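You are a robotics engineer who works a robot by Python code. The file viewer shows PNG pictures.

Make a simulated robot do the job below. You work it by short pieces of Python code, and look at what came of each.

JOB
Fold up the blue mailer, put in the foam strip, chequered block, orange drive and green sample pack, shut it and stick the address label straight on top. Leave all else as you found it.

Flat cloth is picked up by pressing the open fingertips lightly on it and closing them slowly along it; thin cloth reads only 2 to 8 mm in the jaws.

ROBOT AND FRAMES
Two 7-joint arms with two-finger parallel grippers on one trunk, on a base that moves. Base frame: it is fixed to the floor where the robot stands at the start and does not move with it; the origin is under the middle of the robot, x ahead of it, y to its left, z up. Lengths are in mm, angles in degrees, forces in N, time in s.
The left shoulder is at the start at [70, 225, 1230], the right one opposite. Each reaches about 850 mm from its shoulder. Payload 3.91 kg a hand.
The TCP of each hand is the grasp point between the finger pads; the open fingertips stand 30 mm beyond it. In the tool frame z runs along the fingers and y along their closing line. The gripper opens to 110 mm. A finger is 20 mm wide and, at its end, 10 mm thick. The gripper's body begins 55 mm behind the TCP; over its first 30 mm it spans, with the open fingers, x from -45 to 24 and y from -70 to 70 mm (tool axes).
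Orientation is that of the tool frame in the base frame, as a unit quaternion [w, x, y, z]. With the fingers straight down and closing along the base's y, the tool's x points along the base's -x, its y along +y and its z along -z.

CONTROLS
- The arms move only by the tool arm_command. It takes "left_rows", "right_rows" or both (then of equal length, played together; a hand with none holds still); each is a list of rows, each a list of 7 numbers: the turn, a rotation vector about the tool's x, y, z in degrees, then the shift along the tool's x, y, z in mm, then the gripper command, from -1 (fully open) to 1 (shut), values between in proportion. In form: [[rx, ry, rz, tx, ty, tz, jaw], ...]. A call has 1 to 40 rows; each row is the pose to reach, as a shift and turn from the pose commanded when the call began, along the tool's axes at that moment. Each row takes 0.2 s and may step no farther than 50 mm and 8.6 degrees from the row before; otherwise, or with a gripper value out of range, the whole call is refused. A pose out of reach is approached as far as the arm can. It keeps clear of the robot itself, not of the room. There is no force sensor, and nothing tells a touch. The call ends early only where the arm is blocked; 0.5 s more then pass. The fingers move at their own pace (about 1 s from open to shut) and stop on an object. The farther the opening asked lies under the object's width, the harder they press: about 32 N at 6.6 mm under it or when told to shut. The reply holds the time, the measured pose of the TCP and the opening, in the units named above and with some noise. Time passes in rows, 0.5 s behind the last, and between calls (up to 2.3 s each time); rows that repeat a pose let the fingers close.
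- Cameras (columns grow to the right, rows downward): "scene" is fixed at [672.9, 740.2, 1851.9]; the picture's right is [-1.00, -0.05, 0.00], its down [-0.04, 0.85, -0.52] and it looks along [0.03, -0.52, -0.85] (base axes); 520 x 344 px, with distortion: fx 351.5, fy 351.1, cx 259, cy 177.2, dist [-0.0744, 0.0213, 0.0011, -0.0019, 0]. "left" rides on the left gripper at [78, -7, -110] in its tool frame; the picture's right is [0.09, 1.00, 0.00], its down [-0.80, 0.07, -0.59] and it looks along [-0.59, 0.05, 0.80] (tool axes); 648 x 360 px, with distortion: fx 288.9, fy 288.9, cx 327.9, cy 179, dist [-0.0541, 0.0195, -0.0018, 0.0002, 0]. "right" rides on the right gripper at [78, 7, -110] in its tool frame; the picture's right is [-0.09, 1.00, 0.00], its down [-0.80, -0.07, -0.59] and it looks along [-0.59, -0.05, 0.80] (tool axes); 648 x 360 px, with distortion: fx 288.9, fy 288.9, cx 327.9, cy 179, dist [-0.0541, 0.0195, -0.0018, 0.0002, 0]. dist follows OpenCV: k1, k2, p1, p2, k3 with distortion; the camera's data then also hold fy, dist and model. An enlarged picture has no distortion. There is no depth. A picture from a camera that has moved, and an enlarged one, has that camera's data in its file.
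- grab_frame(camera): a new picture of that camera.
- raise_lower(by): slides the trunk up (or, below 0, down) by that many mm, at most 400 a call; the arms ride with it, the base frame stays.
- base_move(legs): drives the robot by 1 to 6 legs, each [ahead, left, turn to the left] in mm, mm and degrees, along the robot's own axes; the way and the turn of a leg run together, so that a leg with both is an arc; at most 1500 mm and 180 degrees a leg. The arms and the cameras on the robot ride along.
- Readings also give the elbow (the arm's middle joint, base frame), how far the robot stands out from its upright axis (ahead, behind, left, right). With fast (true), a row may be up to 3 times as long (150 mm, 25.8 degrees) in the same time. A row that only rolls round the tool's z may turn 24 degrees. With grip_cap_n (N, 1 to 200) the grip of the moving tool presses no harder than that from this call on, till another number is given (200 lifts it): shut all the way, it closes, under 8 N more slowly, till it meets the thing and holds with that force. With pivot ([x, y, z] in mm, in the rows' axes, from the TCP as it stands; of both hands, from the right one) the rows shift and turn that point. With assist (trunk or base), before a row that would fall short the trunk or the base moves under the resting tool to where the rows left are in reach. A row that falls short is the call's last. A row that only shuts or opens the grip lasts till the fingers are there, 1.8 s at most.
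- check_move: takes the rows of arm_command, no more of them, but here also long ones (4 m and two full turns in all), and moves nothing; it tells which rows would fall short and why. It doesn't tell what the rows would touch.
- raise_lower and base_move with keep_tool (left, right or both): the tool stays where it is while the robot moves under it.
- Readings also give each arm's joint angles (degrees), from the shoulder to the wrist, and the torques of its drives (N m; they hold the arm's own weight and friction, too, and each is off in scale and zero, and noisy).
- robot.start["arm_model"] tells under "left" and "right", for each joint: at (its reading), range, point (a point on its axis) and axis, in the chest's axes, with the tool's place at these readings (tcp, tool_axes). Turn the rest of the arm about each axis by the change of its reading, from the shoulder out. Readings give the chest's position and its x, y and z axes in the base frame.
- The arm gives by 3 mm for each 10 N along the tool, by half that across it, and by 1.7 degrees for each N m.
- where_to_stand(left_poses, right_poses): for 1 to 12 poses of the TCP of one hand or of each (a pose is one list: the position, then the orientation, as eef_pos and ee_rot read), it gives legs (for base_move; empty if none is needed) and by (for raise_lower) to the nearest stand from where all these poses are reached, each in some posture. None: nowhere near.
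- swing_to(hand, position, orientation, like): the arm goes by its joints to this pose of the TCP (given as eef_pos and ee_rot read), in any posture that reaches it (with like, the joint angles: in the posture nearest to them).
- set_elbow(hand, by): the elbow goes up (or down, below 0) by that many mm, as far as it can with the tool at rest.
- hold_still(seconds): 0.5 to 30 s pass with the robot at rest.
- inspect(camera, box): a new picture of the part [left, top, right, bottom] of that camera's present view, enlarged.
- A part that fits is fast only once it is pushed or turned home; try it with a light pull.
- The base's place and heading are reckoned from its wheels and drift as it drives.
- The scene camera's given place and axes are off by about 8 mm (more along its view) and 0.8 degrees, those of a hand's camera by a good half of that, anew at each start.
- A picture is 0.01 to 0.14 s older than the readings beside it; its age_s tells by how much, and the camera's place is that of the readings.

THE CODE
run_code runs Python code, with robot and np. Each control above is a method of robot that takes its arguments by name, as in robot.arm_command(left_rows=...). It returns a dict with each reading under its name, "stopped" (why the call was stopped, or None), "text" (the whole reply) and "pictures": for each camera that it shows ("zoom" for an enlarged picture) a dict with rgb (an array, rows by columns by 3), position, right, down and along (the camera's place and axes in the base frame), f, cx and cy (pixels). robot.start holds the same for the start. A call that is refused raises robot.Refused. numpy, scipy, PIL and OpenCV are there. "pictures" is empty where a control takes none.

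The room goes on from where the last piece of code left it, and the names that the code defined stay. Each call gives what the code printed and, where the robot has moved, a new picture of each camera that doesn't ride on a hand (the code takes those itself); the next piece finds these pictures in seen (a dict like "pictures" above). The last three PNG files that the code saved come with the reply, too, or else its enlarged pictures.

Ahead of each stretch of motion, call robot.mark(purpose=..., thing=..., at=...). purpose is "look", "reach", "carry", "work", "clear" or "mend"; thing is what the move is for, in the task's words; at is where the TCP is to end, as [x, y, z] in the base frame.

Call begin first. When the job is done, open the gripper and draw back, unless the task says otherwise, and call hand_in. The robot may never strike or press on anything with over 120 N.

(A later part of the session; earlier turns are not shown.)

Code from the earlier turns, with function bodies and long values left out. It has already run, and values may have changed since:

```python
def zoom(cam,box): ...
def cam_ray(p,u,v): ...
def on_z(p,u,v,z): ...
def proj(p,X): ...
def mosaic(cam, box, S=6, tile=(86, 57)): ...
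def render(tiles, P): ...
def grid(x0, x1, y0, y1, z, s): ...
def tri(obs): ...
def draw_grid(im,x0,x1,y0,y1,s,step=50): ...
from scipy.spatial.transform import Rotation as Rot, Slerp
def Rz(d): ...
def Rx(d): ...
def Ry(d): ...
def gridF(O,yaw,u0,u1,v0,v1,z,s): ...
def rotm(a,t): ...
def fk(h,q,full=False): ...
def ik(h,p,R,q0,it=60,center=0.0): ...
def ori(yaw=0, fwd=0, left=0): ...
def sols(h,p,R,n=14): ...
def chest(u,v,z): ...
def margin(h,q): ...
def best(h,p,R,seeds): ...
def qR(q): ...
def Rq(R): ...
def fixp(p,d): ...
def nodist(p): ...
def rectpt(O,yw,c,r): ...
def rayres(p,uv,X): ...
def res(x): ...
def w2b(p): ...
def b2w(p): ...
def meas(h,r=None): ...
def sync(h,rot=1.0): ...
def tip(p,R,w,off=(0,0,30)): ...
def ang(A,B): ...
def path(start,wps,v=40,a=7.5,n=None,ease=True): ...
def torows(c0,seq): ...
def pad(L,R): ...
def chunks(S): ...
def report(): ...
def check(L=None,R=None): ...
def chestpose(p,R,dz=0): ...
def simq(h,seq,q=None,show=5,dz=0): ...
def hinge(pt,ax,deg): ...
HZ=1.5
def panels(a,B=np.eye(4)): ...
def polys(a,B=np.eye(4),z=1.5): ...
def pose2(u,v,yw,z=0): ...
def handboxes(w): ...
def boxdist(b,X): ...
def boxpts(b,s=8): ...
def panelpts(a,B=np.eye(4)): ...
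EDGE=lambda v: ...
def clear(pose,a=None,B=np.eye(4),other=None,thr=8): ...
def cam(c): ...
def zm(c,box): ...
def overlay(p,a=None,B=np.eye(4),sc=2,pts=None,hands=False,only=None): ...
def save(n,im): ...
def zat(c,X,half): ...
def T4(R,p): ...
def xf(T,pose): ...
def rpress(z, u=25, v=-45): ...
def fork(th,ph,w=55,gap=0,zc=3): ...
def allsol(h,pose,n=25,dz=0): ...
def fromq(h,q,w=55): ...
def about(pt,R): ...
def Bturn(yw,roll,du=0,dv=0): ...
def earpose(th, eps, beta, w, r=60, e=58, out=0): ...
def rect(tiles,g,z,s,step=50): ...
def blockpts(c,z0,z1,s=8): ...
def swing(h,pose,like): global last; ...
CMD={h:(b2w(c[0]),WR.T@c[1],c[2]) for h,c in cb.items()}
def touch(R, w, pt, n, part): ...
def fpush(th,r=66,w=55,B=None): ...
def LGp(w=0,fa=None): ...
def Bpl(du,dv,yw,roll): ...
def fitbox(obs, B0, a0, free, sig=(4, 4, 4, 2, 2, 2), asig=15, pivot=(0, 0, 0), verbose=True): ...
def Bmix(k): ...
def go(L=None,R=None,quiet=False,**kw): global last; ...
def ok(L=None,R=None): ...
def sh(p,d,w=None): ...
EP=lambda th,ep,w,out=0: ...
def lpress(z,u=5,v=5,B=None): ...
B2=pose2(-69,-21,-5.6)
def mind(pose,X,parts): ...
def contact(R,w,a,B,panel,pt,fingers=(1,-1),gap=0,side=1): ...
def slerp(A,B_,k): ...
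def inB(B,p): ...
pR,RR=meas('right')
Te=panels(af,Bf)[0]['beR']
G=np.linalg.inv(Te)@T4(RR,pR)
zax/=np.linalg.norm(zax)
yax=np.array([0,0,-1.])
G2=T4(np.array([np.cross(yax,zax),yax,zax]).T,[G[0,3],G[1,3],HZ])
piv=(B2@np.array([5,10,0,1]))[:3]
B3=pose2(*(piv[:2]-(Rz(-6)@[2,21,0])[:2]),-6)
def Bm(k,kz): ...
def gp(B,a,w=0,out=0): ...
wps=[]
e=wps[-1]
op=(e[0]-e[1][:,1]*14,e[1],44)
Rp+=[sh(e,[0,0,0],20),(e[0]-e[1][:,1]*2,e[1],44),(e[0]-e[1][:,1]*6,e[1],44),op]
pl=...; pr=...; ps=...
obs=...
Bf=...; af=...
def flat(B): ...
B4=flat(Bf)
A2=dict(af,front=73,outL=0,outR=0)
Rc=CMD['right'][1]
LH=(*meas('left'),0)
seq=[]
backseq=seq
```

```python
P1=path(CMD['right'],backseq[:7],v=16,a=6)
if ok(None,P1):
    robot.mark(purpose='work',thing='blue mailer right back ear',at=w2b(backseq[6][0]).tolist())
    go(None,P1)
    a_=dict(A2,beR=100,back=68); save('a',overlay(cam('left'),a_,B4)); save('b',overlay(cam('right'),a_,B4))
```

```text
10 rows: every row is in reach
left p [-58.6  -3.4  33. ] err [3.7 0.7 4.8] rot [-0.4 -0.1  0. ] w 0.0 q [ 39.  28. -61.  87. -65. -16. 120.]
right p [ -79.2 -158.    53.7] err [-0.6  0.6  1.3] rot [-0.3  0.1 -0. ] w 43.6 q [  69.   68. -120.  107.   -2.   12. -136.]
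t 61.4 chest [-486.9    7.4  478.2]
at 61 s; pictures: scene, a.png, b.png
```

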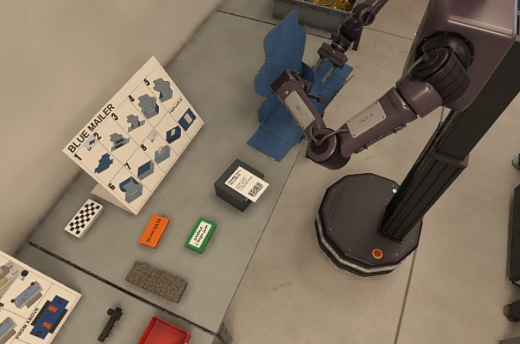

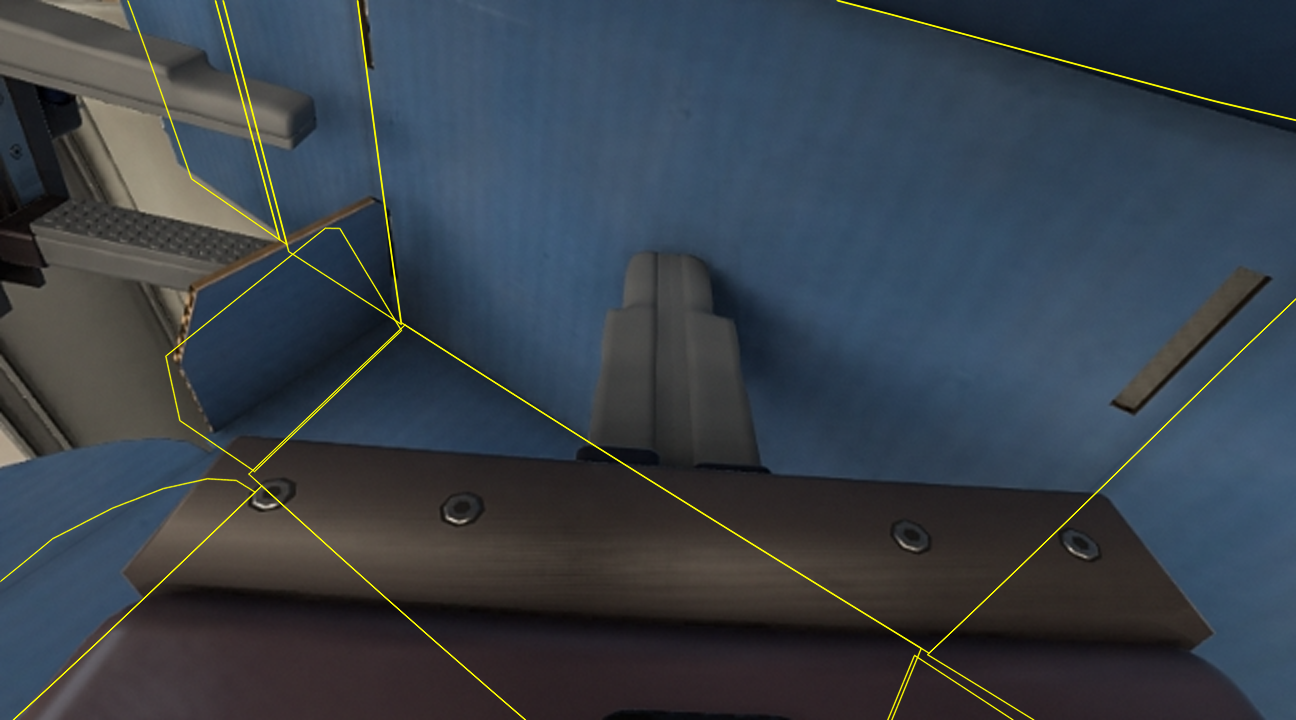

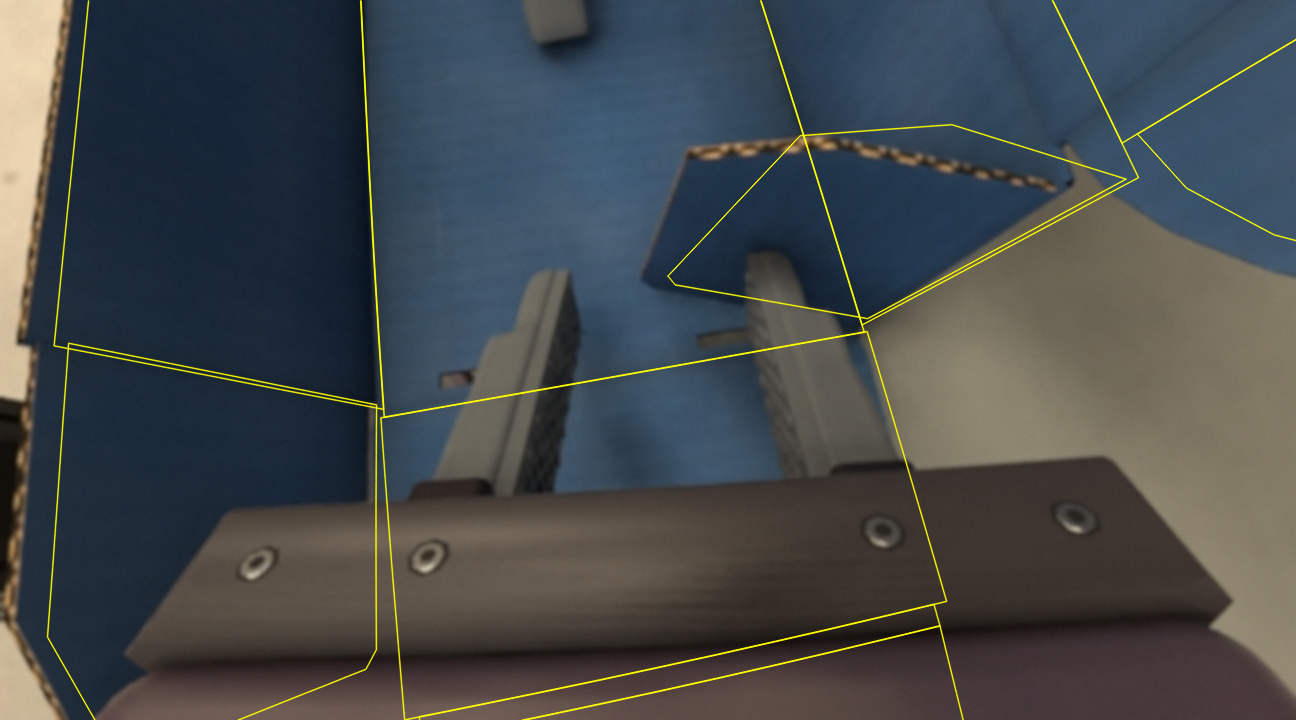

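```python
def earsweep(B,A,panel,wall,eps,Rf,wf,hf,af_,wallf,fingers,other=None,show=True):
    s=1 if panel[-1]=='L' else -1; f=1 if wall=='back' else -1; seq=[]
    for ep in eps:
        a_=dict(A,**{panel:ep,wall:wallf(ep)})
        ps_=contact(B[:3,:3]@Rf(ep),wf(ep),a_,B,panel,(f*(77+hf(ep)),s*(115+af_(ep))),fingers=fingers); seq.append(ps_)
        if show: print(ep,inB(B,ps_[0]),{k:v for k,v in clear(ps_,a_,B,other=other,thr=6).items() if not(k[:3] in('tip','fin') and panel in k)})
    return seq
I=lambda xs,ys:(lambda e:np.interp(e,xs,ys))
Rf=lambda ep:ori(-90,np.interp(ep,[90,160],[8,20]),52)
s1=earsweep(B4,A2,'beR','back',[115,130,145,158,170,176],Rf,I([100,160],[44,0]),I([130,170],[18,19]),I([0,1],[50,50]),I([100,130,170,176],[73,70,64,61]),(1,),LH)
s2=earsweep(B4,A2,'beR','back',[150,125,100,78],Rf,lambda e:0,lambda e:24,lambda e:50,lambda e:68,(1,),LH)
outp=xf(B4,(np.array([15,-185,62.]),ori(-90,6,52),0))
P1=path(CMD['right'],s1,v=14,a=6); P2=path(s1[-1],s2+[outp],v=22)
if ok(None,P1+P2):
    go(None,P1)
    a_=dict(A2,beR=172,back=63); save('a',overlay(cam('right'),a_,B4))
    go(None,P2)
    a_=dict(A2,beR=85,back=67,front=68); save('b',overlay(cam('left'),a_,B4)); save('c',overlay(cam('right'),a_,B4))
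```

```text
115 [  10. -118.   47.] {}
130 [  21. -106.   47.] {}
145 [ 34. -96.  45.] {}
158 [ 47. -90.  43.] {}
170 [ 56. -86.  41.] {}
176 [ 62. -84.  38.] {'tip+1/back': 1.4}
150 [ 45. -94.  50.] {}
125 [  32. -113.   56.] {}
100 [  29. -135.   59.] {}
78 [  34. -157.   57.] {}
14 rows: every row is in reach
left p [-58.4  -3.4  33.1] err [3.9 0.8 4.9] rot [-0.2 -0.2  0. ] w 0.0 q [ 39.  28. -61.  87. -64. -16. 120.]
right p [ -14.9 -123.8   39. ] err [-0.9 -2.1  0.5] rot [-0.1  0.2 -0.2] w 0.2 q [  65.   57. -116.  100.    7.    1. -132.]
t 63.2 chest [-487.6    7.   480. ]
left p [-58.4  -3.4  33. ] err [3.9 0.8 4.8] rot [-0.3 -0.1  0. ] w 0.0 q [ 39.  28. -61.  87. -64. -16. 120.]
right p [ -77.6 -210.5   63. ] err [0.6 1.7 1. ] rot [ 0.2  0.  -0. ] w 0.2 q [  72.   73. -120.  104.   -9.   24. -138.]
t 65.0 chest [-487.2    7.   479.9]
at 65 s; pictures: scene, a.png, b.png, c.png
```

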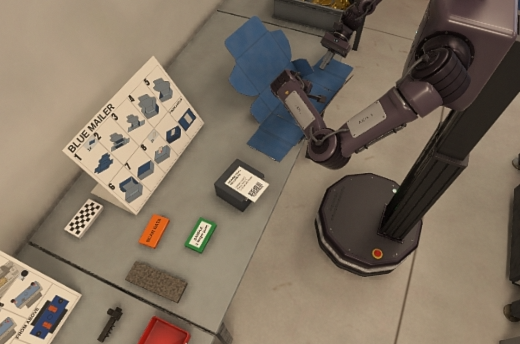

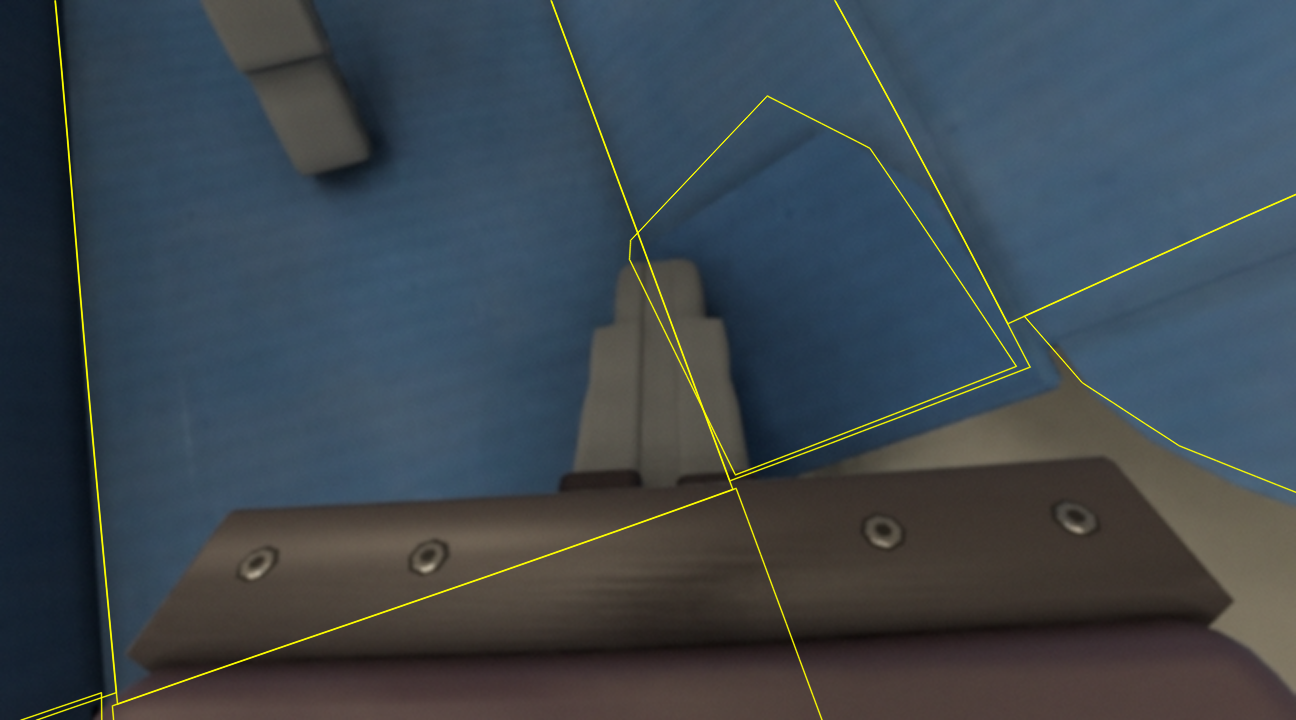

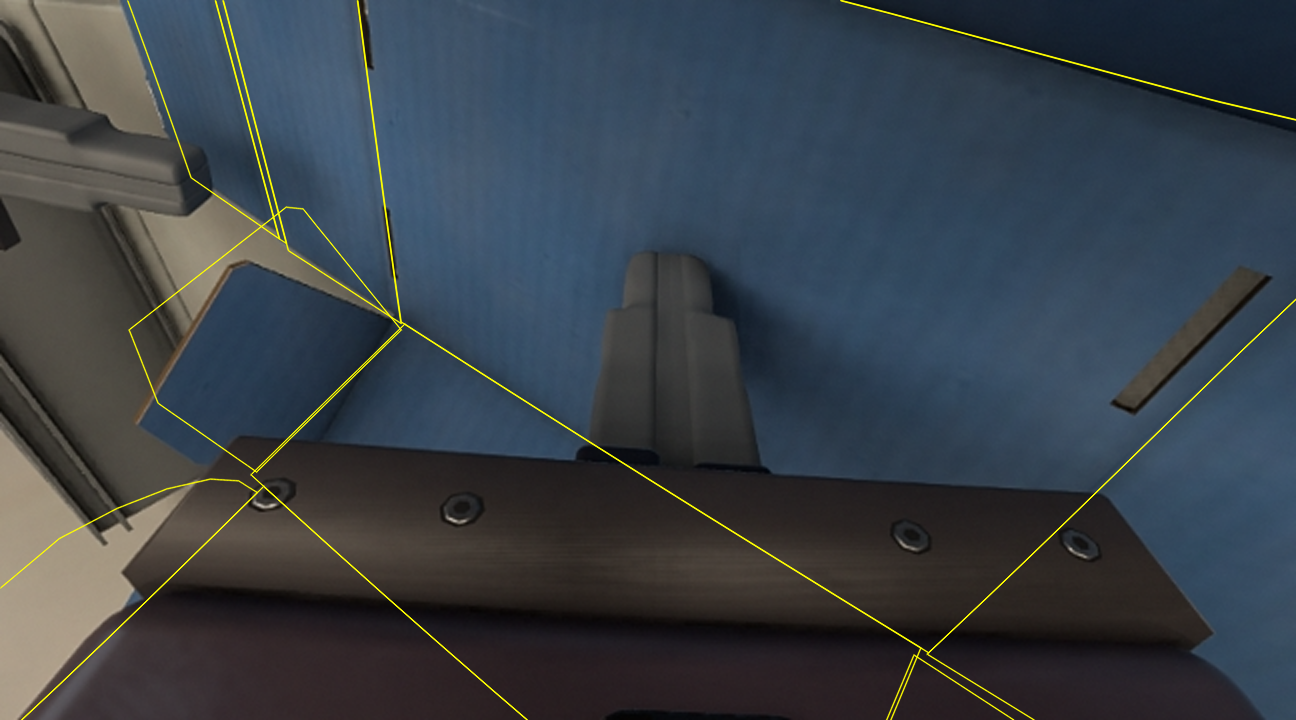

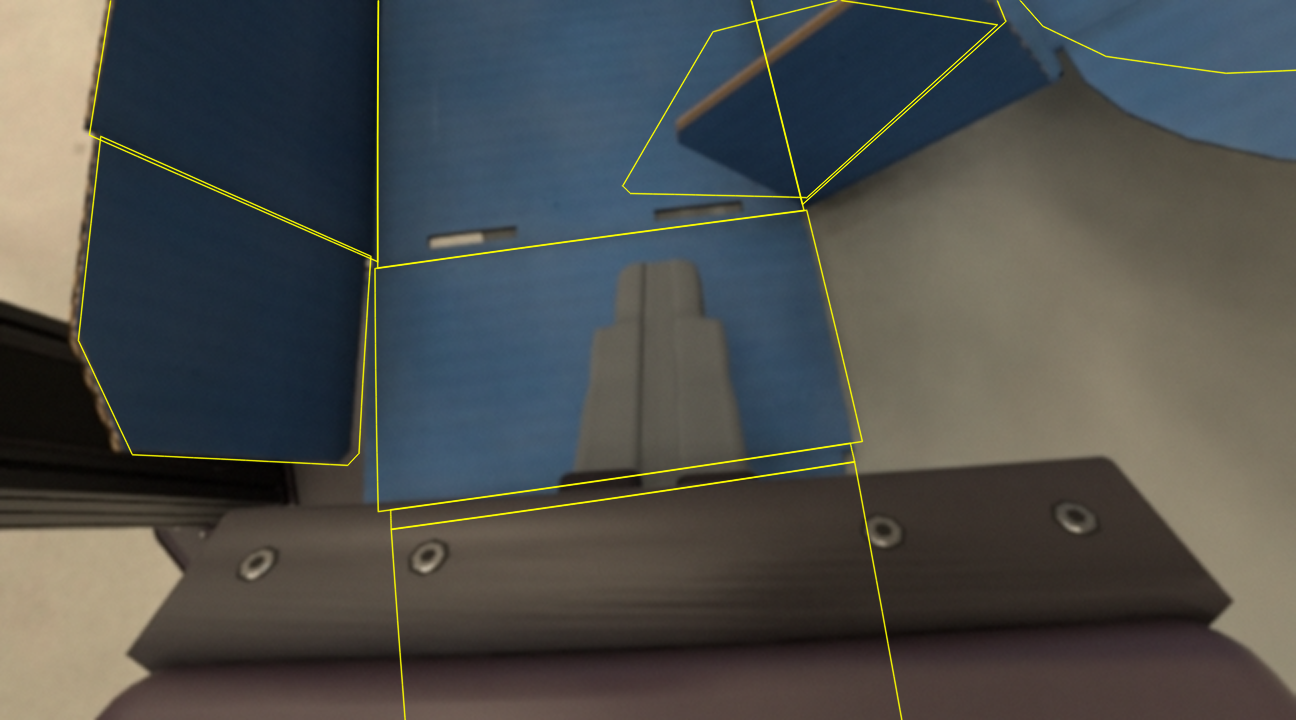

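```python
pl=cam('left'); pr=cam('right'); ps=zat('scene',[-30,-30,90],90)
save('a',overlay(ps,dict(A2,back=50,beR=92,front=67),B4))
```

```text
at 65 s; pictures: a.png
```

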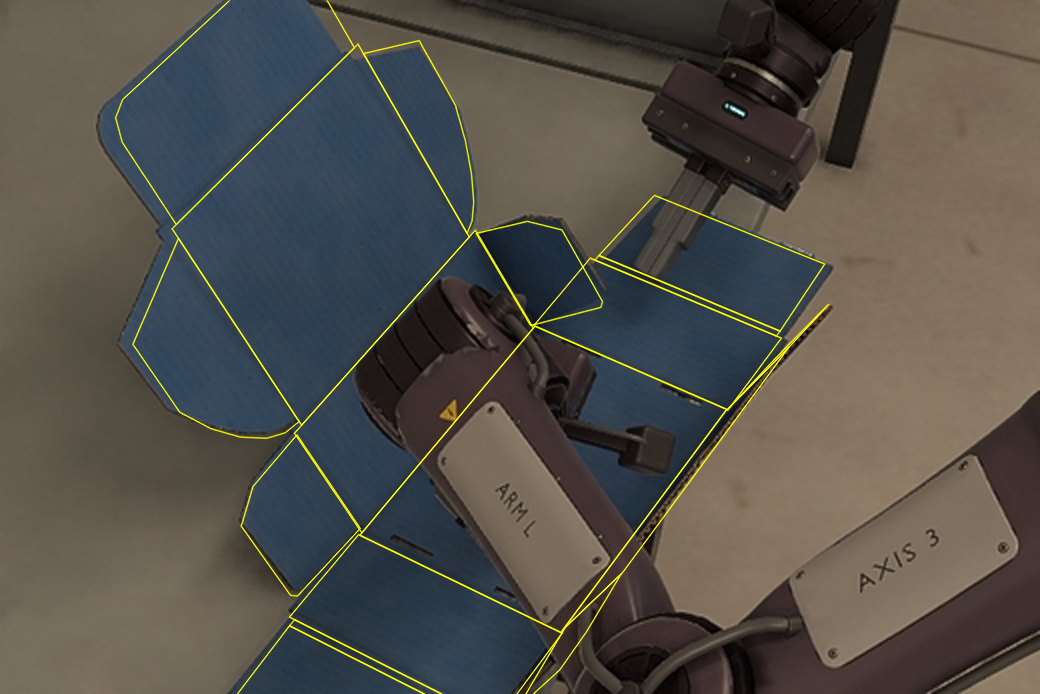

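```python
A2=dict(A2,back=50,lid=-4,beR=82,front=67,duR=-12,feR=-4); B4=pose2(-60,-27.5,-11.2); sync('right',0.5)
Rf=lambda ep:ori(-90,np.interp(ep,[0,90,150],[8,5,5]),50)
s1=earsweep(B4,A2,'feR','front',[-4,12,28,44,60,76,92,108,124,140],Rf,I([0,60,92,140],[60,70,84,62]),I([0,90,140],[30,26,28]),I([0,1],[50,50]),I([0,60,110,140],[68,74,76,80]),(1,),LH)
def RG(w,fa=85): return xf(hinge((-77,0,HZ),(0,1,0),fa-90),tip((-75.5,-66,30),ori(-90,0,50),w))
for w,ep in ((30,158),(12,174)): print(w,inB(B4,xf(B4,RG(w))[0]),clear(xf(B4,RG(w)),dict(A2,front=85,feR=ep),B4,other=LH))
ap=[xf(B4,(np.array([-40,-232,62.]),ori(-90,8,50),30)),xf(B4,(np.array([-120,-236,52.]),ori(-90,8,50),60)),sh(s1[0],B4[:3,:3]@[-12,-14,0])]
P0=path(CMD['right'],ap,v=32)
for p_ in P0: print(inB(B4,p_[0]),clear(p_,A2,B4))
P1=path(CMD['right'],ap+s1,v=22)
simq('right',P1,show=4); ok(None,P1)
```

```text
-4 [-148. -180.   35.] {}
12 [-129. -183.   42.] {}
28 [-113. -181.   48.] {}
44 [-101. -176.   51.] {}
60 [ -91. -167.   53.] {}
76 [ -86. -155.   54.] {}
92 [ -84. -141.   54.] {}
108 [ -80. -126.   55.] {}
124 [ -79. -112.   53.] {}
140 [ -82. -100.   51.] {}
30 [-80. -89.  49.] {'tip+1/feR': -4.9, 'fin+1/feR': 1.5}
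12 [-80. -89.  49.] {'tip+1/front': 6.0, 'fin+1/front': 6.0, 'tip-1/front': 3.0, 'fin-1/front': 3.0, 'tip+1/feR': 0.5, 'fin+1/feR': 2.6, 'tip-1/feR': 5.5, 'fin-1/feR': 3.0}
[   8. -197.   63.] {}
[ -14. -219.   63.] {}
[ -42. -232.   62.] {}
[ -74. -236.   60.] {}
[-105. -237.   55.] {}
[-134. -229.   48.] {}
[-153. -206.   39.] {}
[-160. -194.   35.] {}
   r 0 [ -86. -218.   63.] [  65.   75. -110.  104.  -13.   23. -141.] m 31.0 
   r 4 [-161. -247.   61.] [  45.   88.  -97.  114.  -11.   21. -149.] m 23.0 
   r 8 [-237. -224.   46.] [  25.   91.  -91.  121.   -1.   16. -156.] m 16.0 
   r 12 [-222. -182.   42.] [  23.   85.  -86.  122.   -3.    9. -154.] m 18.0 
   r 16 [-165. -139.   54.] [  33.   75.  -84.  119.  -15.    5. -146.] m 25.0 
   r 18 [-160. -110.   51.] [  36.   71.  -87.  118.  -14.    1. -145.] m 26.0 
19 rows: every row is in reach
at 65 s; pictures: scene
```

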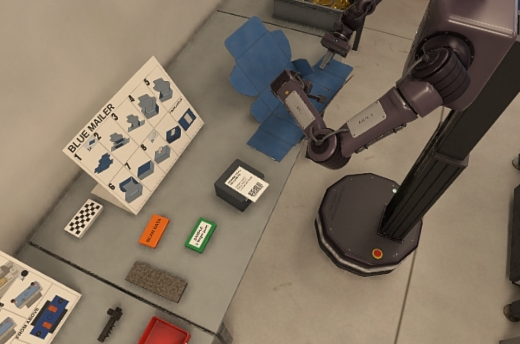

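```python
s1=earsweep(B4,A2,'feR','front',[-4,12,28,44,60,76,92,108,124,140],Rf,lambda e:80,I([0,90,140],[30,26,28]),I([0,1],[50,50]),I([0,60,110,140],[68,73,73,74]),(1,),LH)
ap=[xf(B4,(np.array([-40,-232,62.]),ori(-90,8,50),40)),xf(B4,(np.array([-135,-236,52.]),ori(-90,8,50),80)),sh(s1[0],B4[:3,:3]@[-12,-14,0])]
P0=path(CMD['right'],ap,v=34,ease=False)
print([clear(p_,A2,B4) for p_ in P0])
P1=P0+path(ap[-1],s1,v=17)
if ok(None,P1):
    robot.mark(purpose='work',thing='blue mailer right front ear',at=w2b(s1[-1][0]).tolist())
    go(None,P1)
    a_=dict(A2,feR=140,front=72); save('a',overlay(cam('right'),a_,B4)); save('b',overlay(zat('scene',[-80,-30,60],80),a_,B4))
```

```text
-4 [-158. -179.   34.] {}
12 [-138. -183.   42.] {}
28 [-121. -180.   47.] {}
44 [-108. -175.   51.] {}
60 [ -96. -166.   53.] {}
76 [ -88. -155.   55.] {}
92 [ -84. -141.   56.] {}
108 [ -84. -126.   57.] {}
124 [ -88. -112.   56.] {}
140 [-95. -99.  54.] {}
[{}, {}, {}, {}, {}, {'tip+1/feR': 7.7}, {}]
18 rows: every row is in reach
left p [-59.   -2.3  33.1] err [3.4 1.9 4.9] rot [-0.5 -0.4  0.1] w 0.0 q [ 40.  29. -62.  87. -64. -16. 120.]
right p [-172.9 -107.4   53.6] err [-0.3 -0.8 -0.1] rot [-0.4 -0.1 -0.3] w 79.7 q [  58.   71. -115.  121.   -4.    0. -142.]
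t 69.0 chest [-485.7    8.   477.4]
at 69 s; pictures: scene, a.png, b.png
```

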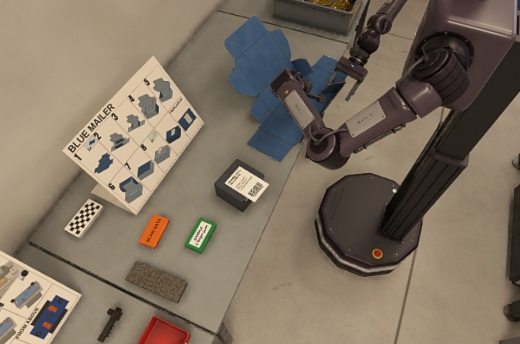

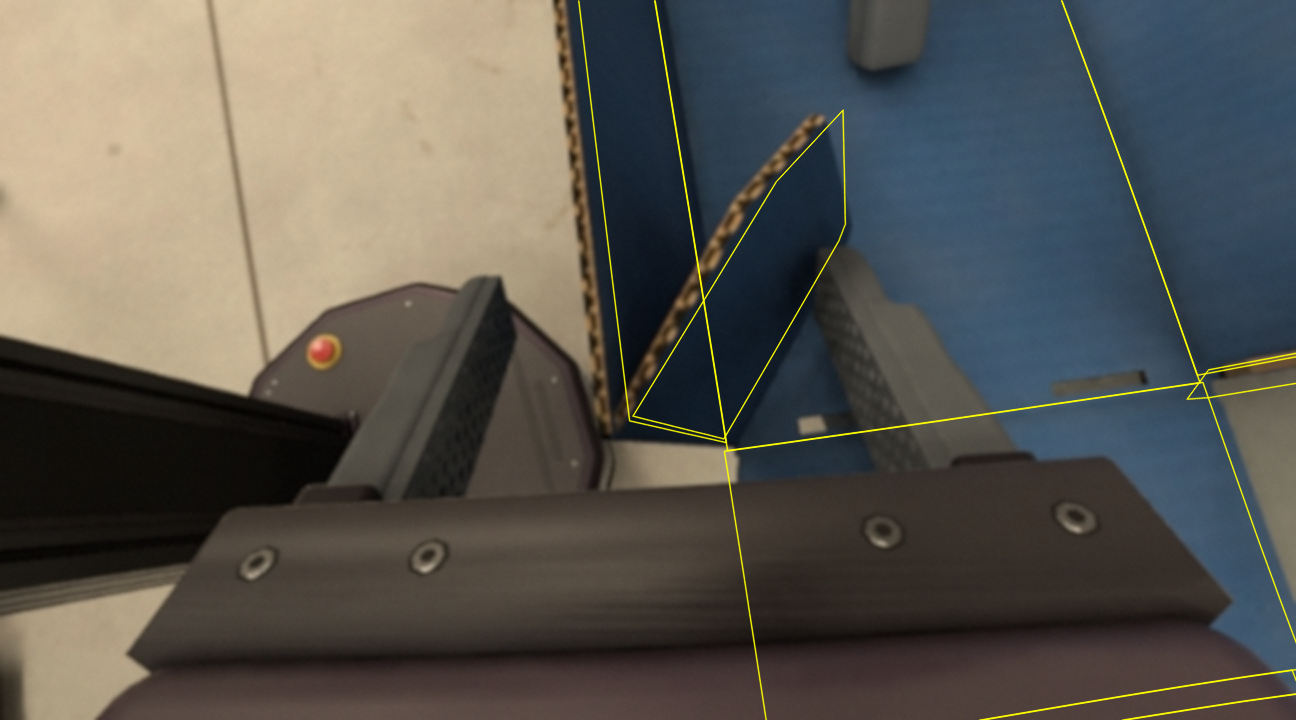

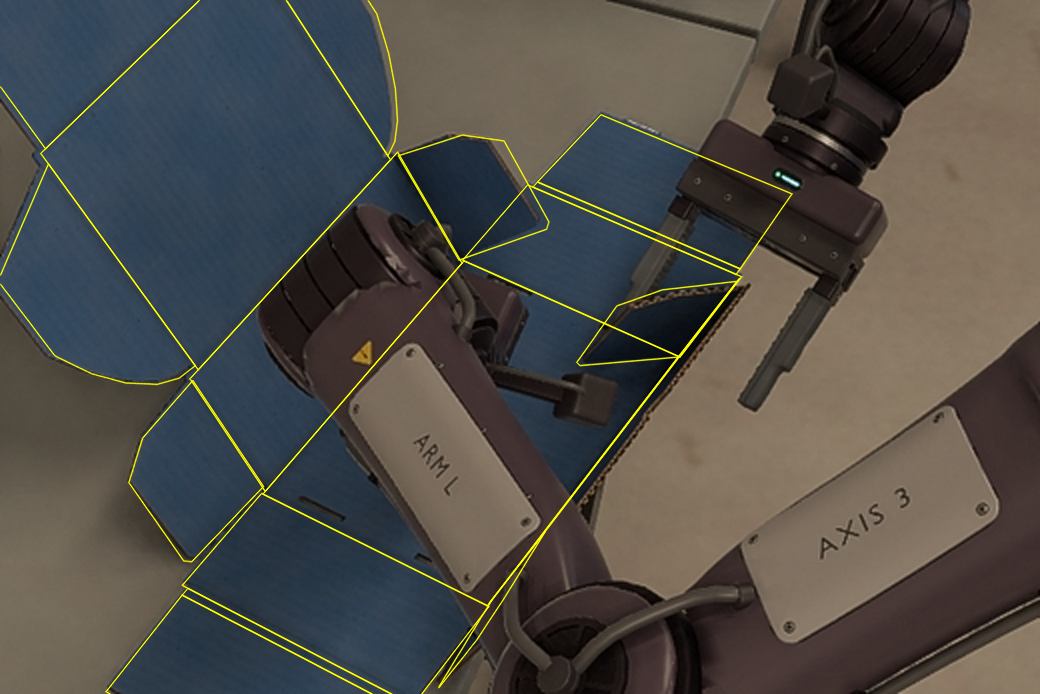

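```python
B4=pose2(-58.5,-27,-11.0); sync('right',0.5)
g=xf(B4,RG(0)); c=CMD['right']
def mix(a,b,k,w): return (a[0]*(1-k)+b[0]*k,slerp(a[1],b[1],k),w)
P=[mix(c,g,0.1,68),mix(c,g,0.4,56),mix(c,g,0.7,44),mix(c,g,0.92,32),mix(c,g,1,20),mix(c,g,1,10),mix(c,g,1,0)]
robot.mark(purpose='work',thing='blue mailer right front ear',at=w2b(g[0]).tolist())
go(None,P+[P[-1]],grip_cap_n=25)
a_=dict(A2,feR=177,front=85); save('a',overlay(cam('right'),a_,B4)); save('b',overlay(zat('scene',[-80,-30,60],80),a_,B4))
```

```text
left p [-59.5  -2.4  33. ] err [2.9 1.8 4.8] rot [-0.3 -0.2 -0.1] w 0.0 q [ 40.  29. -62.  88. -64. -16. 120.]
right p [-152.8  -99.9   48.2] err [ 0.9 -0.8 -1. ] rot [-0.2 -0.1 -0.7] w 9.8 q [  60.   67. -114.  117.   -6.    2. -143.]
t 72.4 chest [-486.5    8.9  477.7]
at 72 s; pictures: scene, a.png, b.png
```

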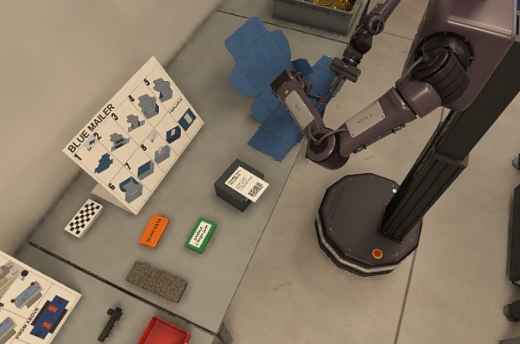

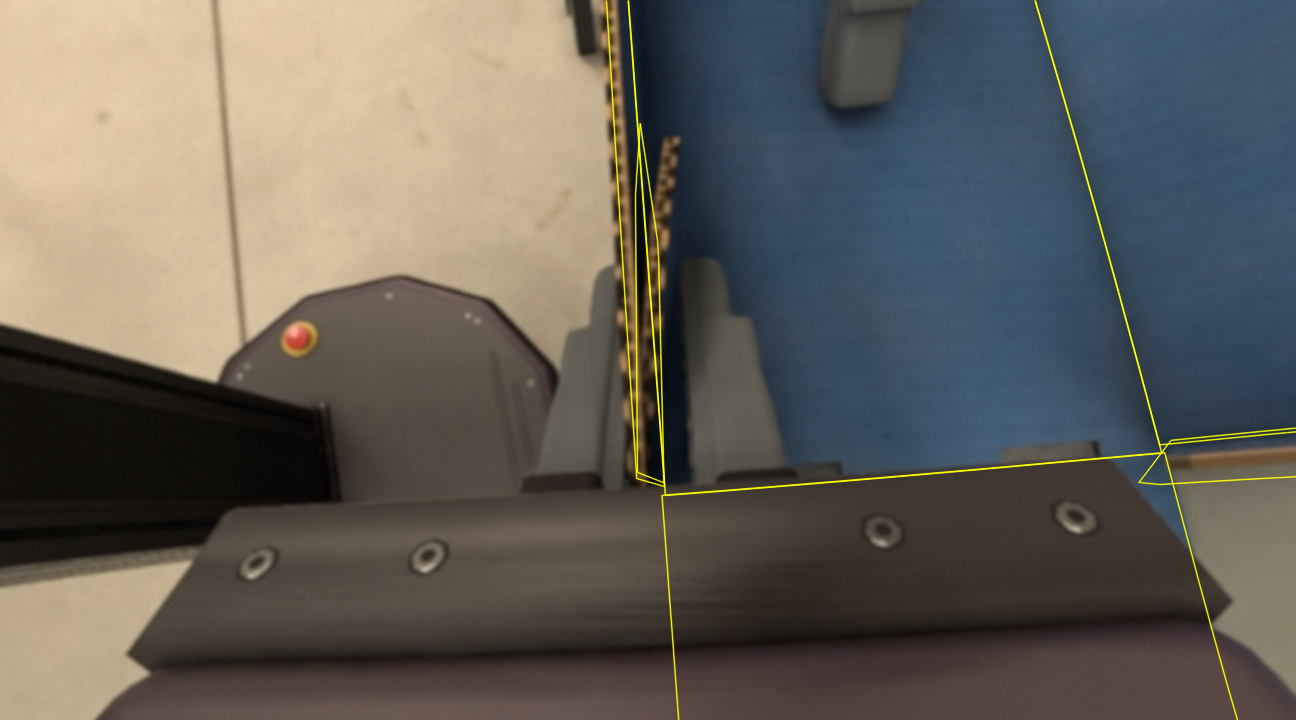

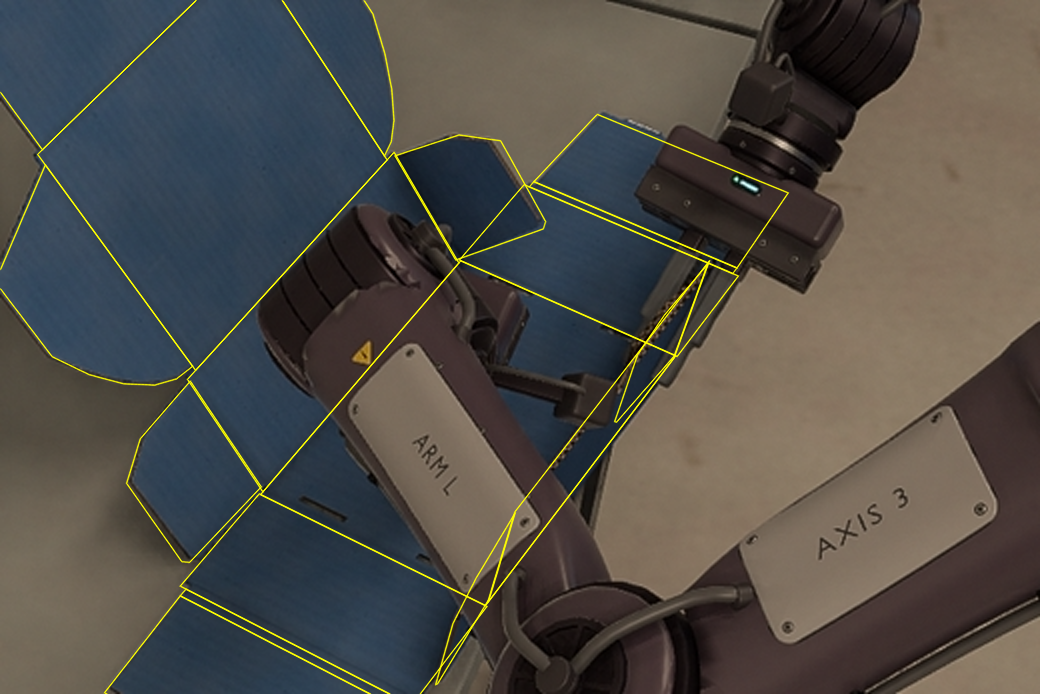

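```python
sync('right',0.5)
def RG2(w,fa=85,dz=0,du=0,v=-28,t=35): return sh(xf(hinge((-77,0,HZ),(0,1,0),fa-90),tip((-77,v,42),ori(-90,0,t),w)),[du,0,dz])
c=CMD['right']; U=B4[:3,0]
P=[sh(c,U*3,22),sh(c,U*6,40),sh(c,U*12,58),sh(c,U*20+[0,0,4],76),sh(c,U*25+[0,0,12],90)]
P+=path(P[-1],[xf(B4,RG2(90,dz=48,du=18,v=-75,t=44)),xf(B4,RG2(60,dz=52,du=0,v=-45,t=37)),xf(B4,RG2(44,dz=14,du=-6)),xf(B4,RG2(20))],v=24)
a_=dict(A2,feR=86,front=70)
for p_ in P: print(inB(B4,p_[0]),round(p_[2]),clear(p_,a_,B4,other=LH))
P+=[xf(B4,RG2(0))]*2
if ok(None,P):
    robot.mark(purpose='reach',thing='blue mailer front wall',at=w2b(P[-1][0]).tolist())
    go(None,P,grip_cap_n=200)
    a_=dict(A2,feR=86,front=85); save('a',overlay(cam('right'),a_,B4)); save('b',overlay(zat('scene',[-80,-30,60],80),a_,B4))
```

```text
[-76. -90.  48.] 22 {'tip-1/front': -5.9, 'fin-1/front': -8.4, 'fin+1/feR': -8.0, 'fin-1/feR': -8.0, 'rail/feR': 4.8}
[-73. -90.  48.] 40 {'tip-1/front': -2.4, 'fin-1/front': -8.9, 'fin+1/feR': -8.5, 'fin-1/feR': -8.5, 'rail/feR': 4.6}
[-67. -90.  48.] 58 {'tip-1/front': -0.7, 'fin-1/front': -6.6, 'fin+1/feR': -8.7, 'fin-1/feR': -6.2, 'rail/feR': 4.2}
[-59. -90.  52.] 76 {'tip-1/front': -0.0, 'fin-1/front': -6.8, 'fin+1/feR': 0.3, 'fin-1/feR': -6.3, 'rail/feR': 6.3}
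[-54. -90.  60.] 90 {'tip-1/front': -1.3, 'fin-1/front': -6.2, 'fin-1/feR': -5.7}
[-55. -92.  72.] 90 {'tip-1/front': -3.0, 'fin-1/front': -6.2, 'fin-1/feR': -3.5}
[-58. -94.  93.] 90 {'tip-1/front': -4.8, 'fin-1/front': -1.1}
[-66. -95. 112.] 87 {'tip-1/front': 0.2}
[-76. -77. 117.] 71 {'tip-1/front': 4.6}
[-84. -58. 115.] 57 {'tip-1/front': 4.1}
[-88. -48.  96.] 49 {'tip-1/front': 4.2, 'fin-1/front': 7.3}
[-87. -45.  75.] 35 {'tip-1/front': -0.5, 'fin-1/front': -1.7}
[-83. -45.  66.] 20 {'tip-1/front': -6.5, 'fin-1/front': -7.6, 'aux/feR': 6.0}
15 rows: every row is in reach
left p [-59.5  -1.7  32.8] err [2.8 2.4 4.6] rot [-0.3 -0.2 -0.1] w 0.0 q [ 40.  29. -62.  87. -64. -16. 120.]
right p [-149.   -53.6   66.7] err [-0.7  2.   0.4] rot [ 0.  -0.5  0.4] w 2.9 q [  67.   56. -110.  123.  -25.  -19. -127.]
t 76.4 chest [-486.9    9.8  478.4]
at 76 s; pictures: scene, a.png, b.png
```

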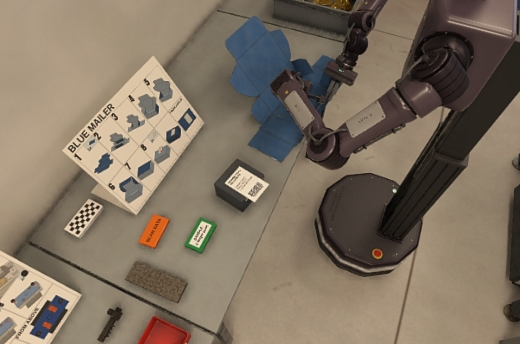

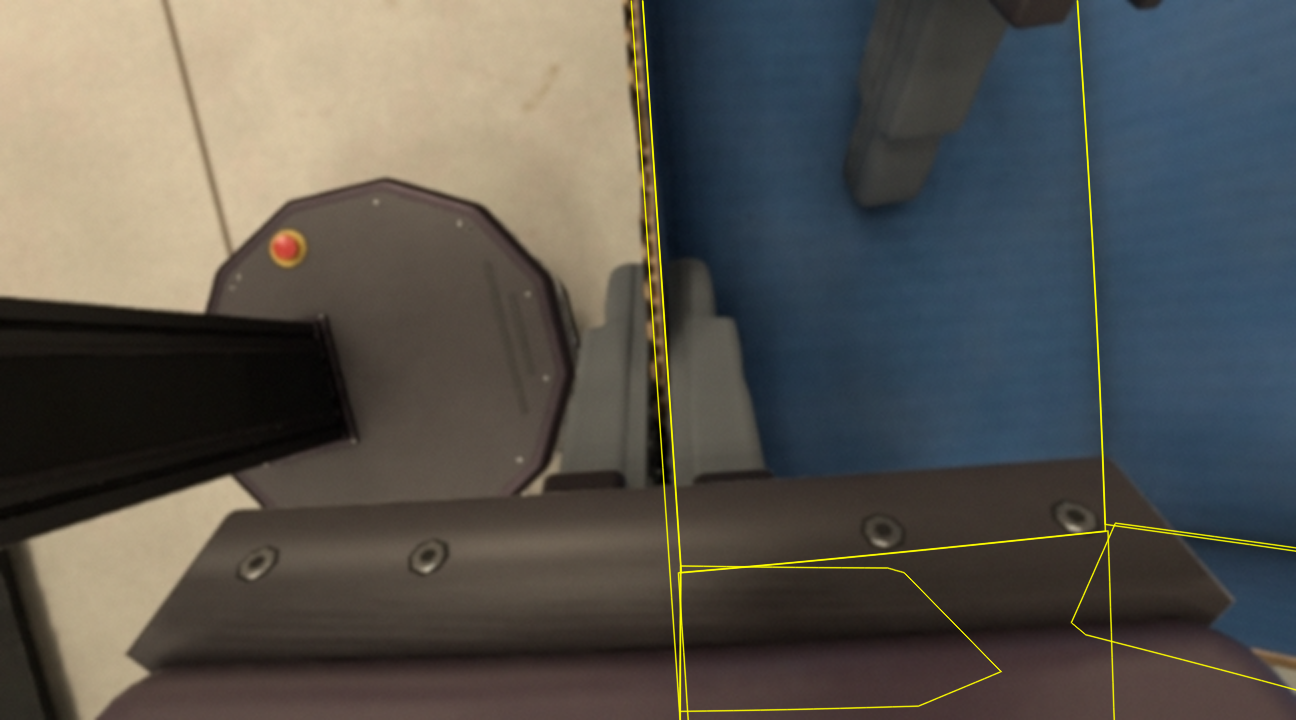

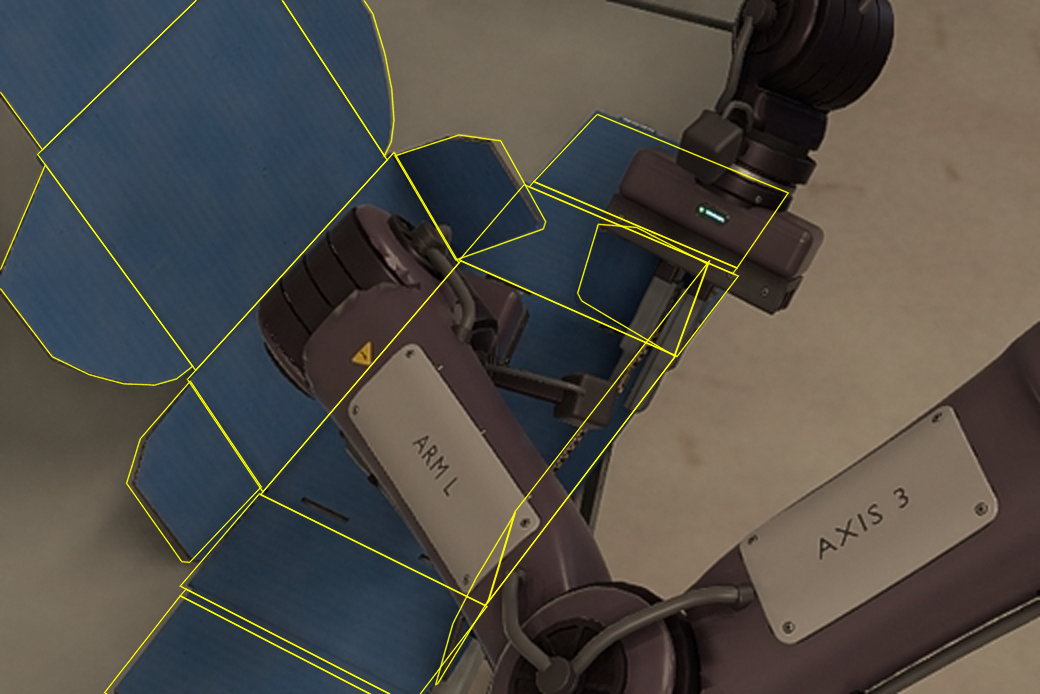

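```python
B5=pose2(-72,-35,4); A2=dict(A2,feR=88,front=85,beL=-5,feL=-4)
RH=xf(B5,RG2(0))
RfB=lambda ep:ori(0,np.interp(ep,[0,90,160],[-8,0,8]),-np.interp(ep,[0,70],[60,50]))
sB=earsweep(B5,A2,'beL','back',[-5,10,26,42,58,74,90,105,120,135,150,162,171],RfB,lambda e:0,I([-5,40,90,170],[52,28,18,22]),I([0,1],[50,50]),I([-5,30,90,130,171],[50,58,60,52,46]),(1,-1),RH)
sB2=earsweep(B5,A2,'beL','back',[150,125,100,78],RfB,lambda e:0,lambda e:24,lambda e:50,lambda e:50,(1,-1),RH)
RfF=lambda ep:ori(0,np.interp(ep,[0,90,160],[6,0,-14]),-48)
A3=dict(A2,beL=83)
sF=earsweep(B5,A3,'feL','front',[-4,12,28,44,60,76,92,108,124,140,155,166,172],RfF,lambda e:0,I([0,90],[32,30]),I([0,1],[50,50]),lambda e:85,(1,-1),RH)
sF2=earsweep(B5,A3,'feL','front',[150,125,100,80],RfF,lambda e:0,lambda e:32,lambda e:50,lambda e:85,(1,-1),RH)
q=simq('left',[CMD['left']]+sB[::2]+sF[::2],show=1); simq('right',[RH]);
```

```text
-5 [137. 186.  36.] {}
10 [115. 190.  45.] {}
26 [ 91. 189.  51.] {}
42 [ 74. 183.  53.] {}
58 [ 61. 174.  57.] {}
74 [ 50. 161.  60.] {}
90 [ 43. 146.  59.] {}
105 [ 44. 132.  62.] {}
120 [ 48. 119.  63.] {}
135 [ 55. 107.  61.] {}
150 [62. 97. 57.] {}
162 [68. 92. 53.] {}
171 [74. 88. 49.] {'tip+1/back': 5.6}
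150 [63. 97. 59.] {}
125 [ 55. 115.  67.] {}
100 [ 53. 137.  70.] {}
78 [ 57. 157.  67.] {}
-4 [-98. 184.  50.] {}
12 [-85. 187.  51.] {}
28 [-70. 185.  52.] {}
44 [-57. 181.  53.] {}
60 [-44. 172.  53.] {}
76 [-35. 158.  54.] {}
92 [-29. 144.  54.] {}
108 [-27. 131.  54.] {}
124 [-28. 117.  54.] {}
140 [-33. 104.  53.] {}
155 [-41.  95.  52.] {}
166 [-50.  89.  51.] {}
172 [-55.  87.  51.] {'tip+1/front': 5.8}
150 [-38.  98.  54.] {}
125 [-29. 116.  55.] {}
100 [-28. 136.  56.] {}
80 [-33. 155.  56.] {}
   l 0 [-62.  -4.  28.] [ 42.  29. -65.  87. -63. -15. 121.] m 21.0 
   l 1 [ 51. 160.  36.] [ 58.  29. -81.  37. -65.  50.  93.] m 19.0 
   l 2 [  6. 160.  51.] [ 45.  44. -63.  67. -61.  31. 103.] m 23.0 
   l 3 [-24. 142.  57.] [ 38.  50. -59.  84. -55.  20. 112.] m 29.0 
   l 4 [-40. 113.  59.] [ 33.  51. -57.  92. -51.  12. 117.] m 33.0 
   l 5 [-32.  87.  63.] [ 32.  48. -55.  94. -48.   6. 119.] m 36.0 
   l 6 [-17.  66.  57.] [ 31.  44. -55.  93. -45.   2. 118.] m 39.0 
   l 7 [-4. 58. 49.] [ 31.  41. -54.  89. -45.   1. 116.] m 39.0 
   l 8 [-182.  142.   50.] [  2.  72. -49. 120. -27.   3. 115.] m 24.0 
   l 9 [-155.  145.   52.] [  7.  68. -47. 115. -35.   5. 116.] m 29.0 
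   l 10 [-128.  134.   53.] [ 13.  62. -46. 110. -43.   5. 116.] m 34.0 
   l 11 [-111.  106.   54.] [ 18.  55. -48. 106. -50.   4. 117.] m 34.0 
   l 12 [-108.   80.   54.] [ 25.  49. -51. 100. -57.   5. 118.] m 27.0 
   l 13 [-120.   56.   52.] [ 31.  45. -57.  97. -61.   7. 120.] m 23.0 
   l 14 [-133.   48.   51.] [ 31.  45. -59.  98. -60.   7. 121.] m 24.0 
   r 0 [-151.  -86.   66.] [  68.   60. -107.  119.  -34.   -4. -140.] m 25.0
at 76 s; pictures: none, as the robot has not moved
```

```python
c=CMD['left']
ap=[sh(c,[0,8,30]),xf(B5,(np.array([25,150,100.]),ori(0,0,-42),0)),xf(B5,(np.array([95,228,78.]),ori(0,-6,-55),0)),sh(sB[0],B5[:3,:3]@[14,36,14]),sh(sB[0],B5[:3,:3]@[9,6,0])]
Lp=path(c,ap,v=34)
Rp=[CMD['right']]*2+path(CMD['right'],[xf(pose2(-65,-31,-3.5),RG2(0)),RH],v=10,a=3)
Lp,Rp=pad(Lp,Rp); G_=np.linalg.inv(T4(RG2(0)[1],RG2(0)[0]))
for l,r_ in zip(Lp,Rp): print(inB(B5,l[0]),clear(l,A2,T4(r_[1],r_[0])@G_,other=r_,thr=10))
if ok(Lp,Rp):
    robot.mark(purpose='reach',thing='blue mailer left back ear',at=w2b(Lp[-1][0]).tolist())
    go(Lp,Rp)
    pl=cam('left'); pr=cam('right'); ps=zat('scene',[-50,-30,60],90)
    save('a',overlay(pl,A2,B5)); save('b',overlay(ps,A2,B5)); save('c',overlay(pr,A2,B5))
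```

```text
[12. 33. 46.] {}
[14. 53. 72.] {}
[17. 83. 86.] {}
[ 20. 114.  95.] {}
[ 25. 147. 100.] {}
[ 36. 178.  98.] {}
[ 55. 204.  92.] {}
[ 80. 224.  84.] {}
[110. 227.  72.] {}
[141. 224.  59.] {'tip-1/beL': 7.6}
[149. 206.  41.] {}
[146. 192.  36.] {'fin-1/beL': 8.7}
12 rows: every row is in reach
left p [ 61.6 167.8  35.4] err [ 1.8  1.4 -0.5] rot [-0.   0.1 -0.1] w 0.0 q [ 59.  26. -83.  30. -68.  53.  88.]
right p [-153.5  -84.9   67. ] err [-2.2  1.   0.7] rot [0.2 0.1 0.3] w 2.9 q [  73.   59. -114.  120.  -30.   -4. -139.]
t 79.9 chest [-485.3    8.9  476.4]
at 80 s; pictures: scene, a.png, b.png, c.png
```

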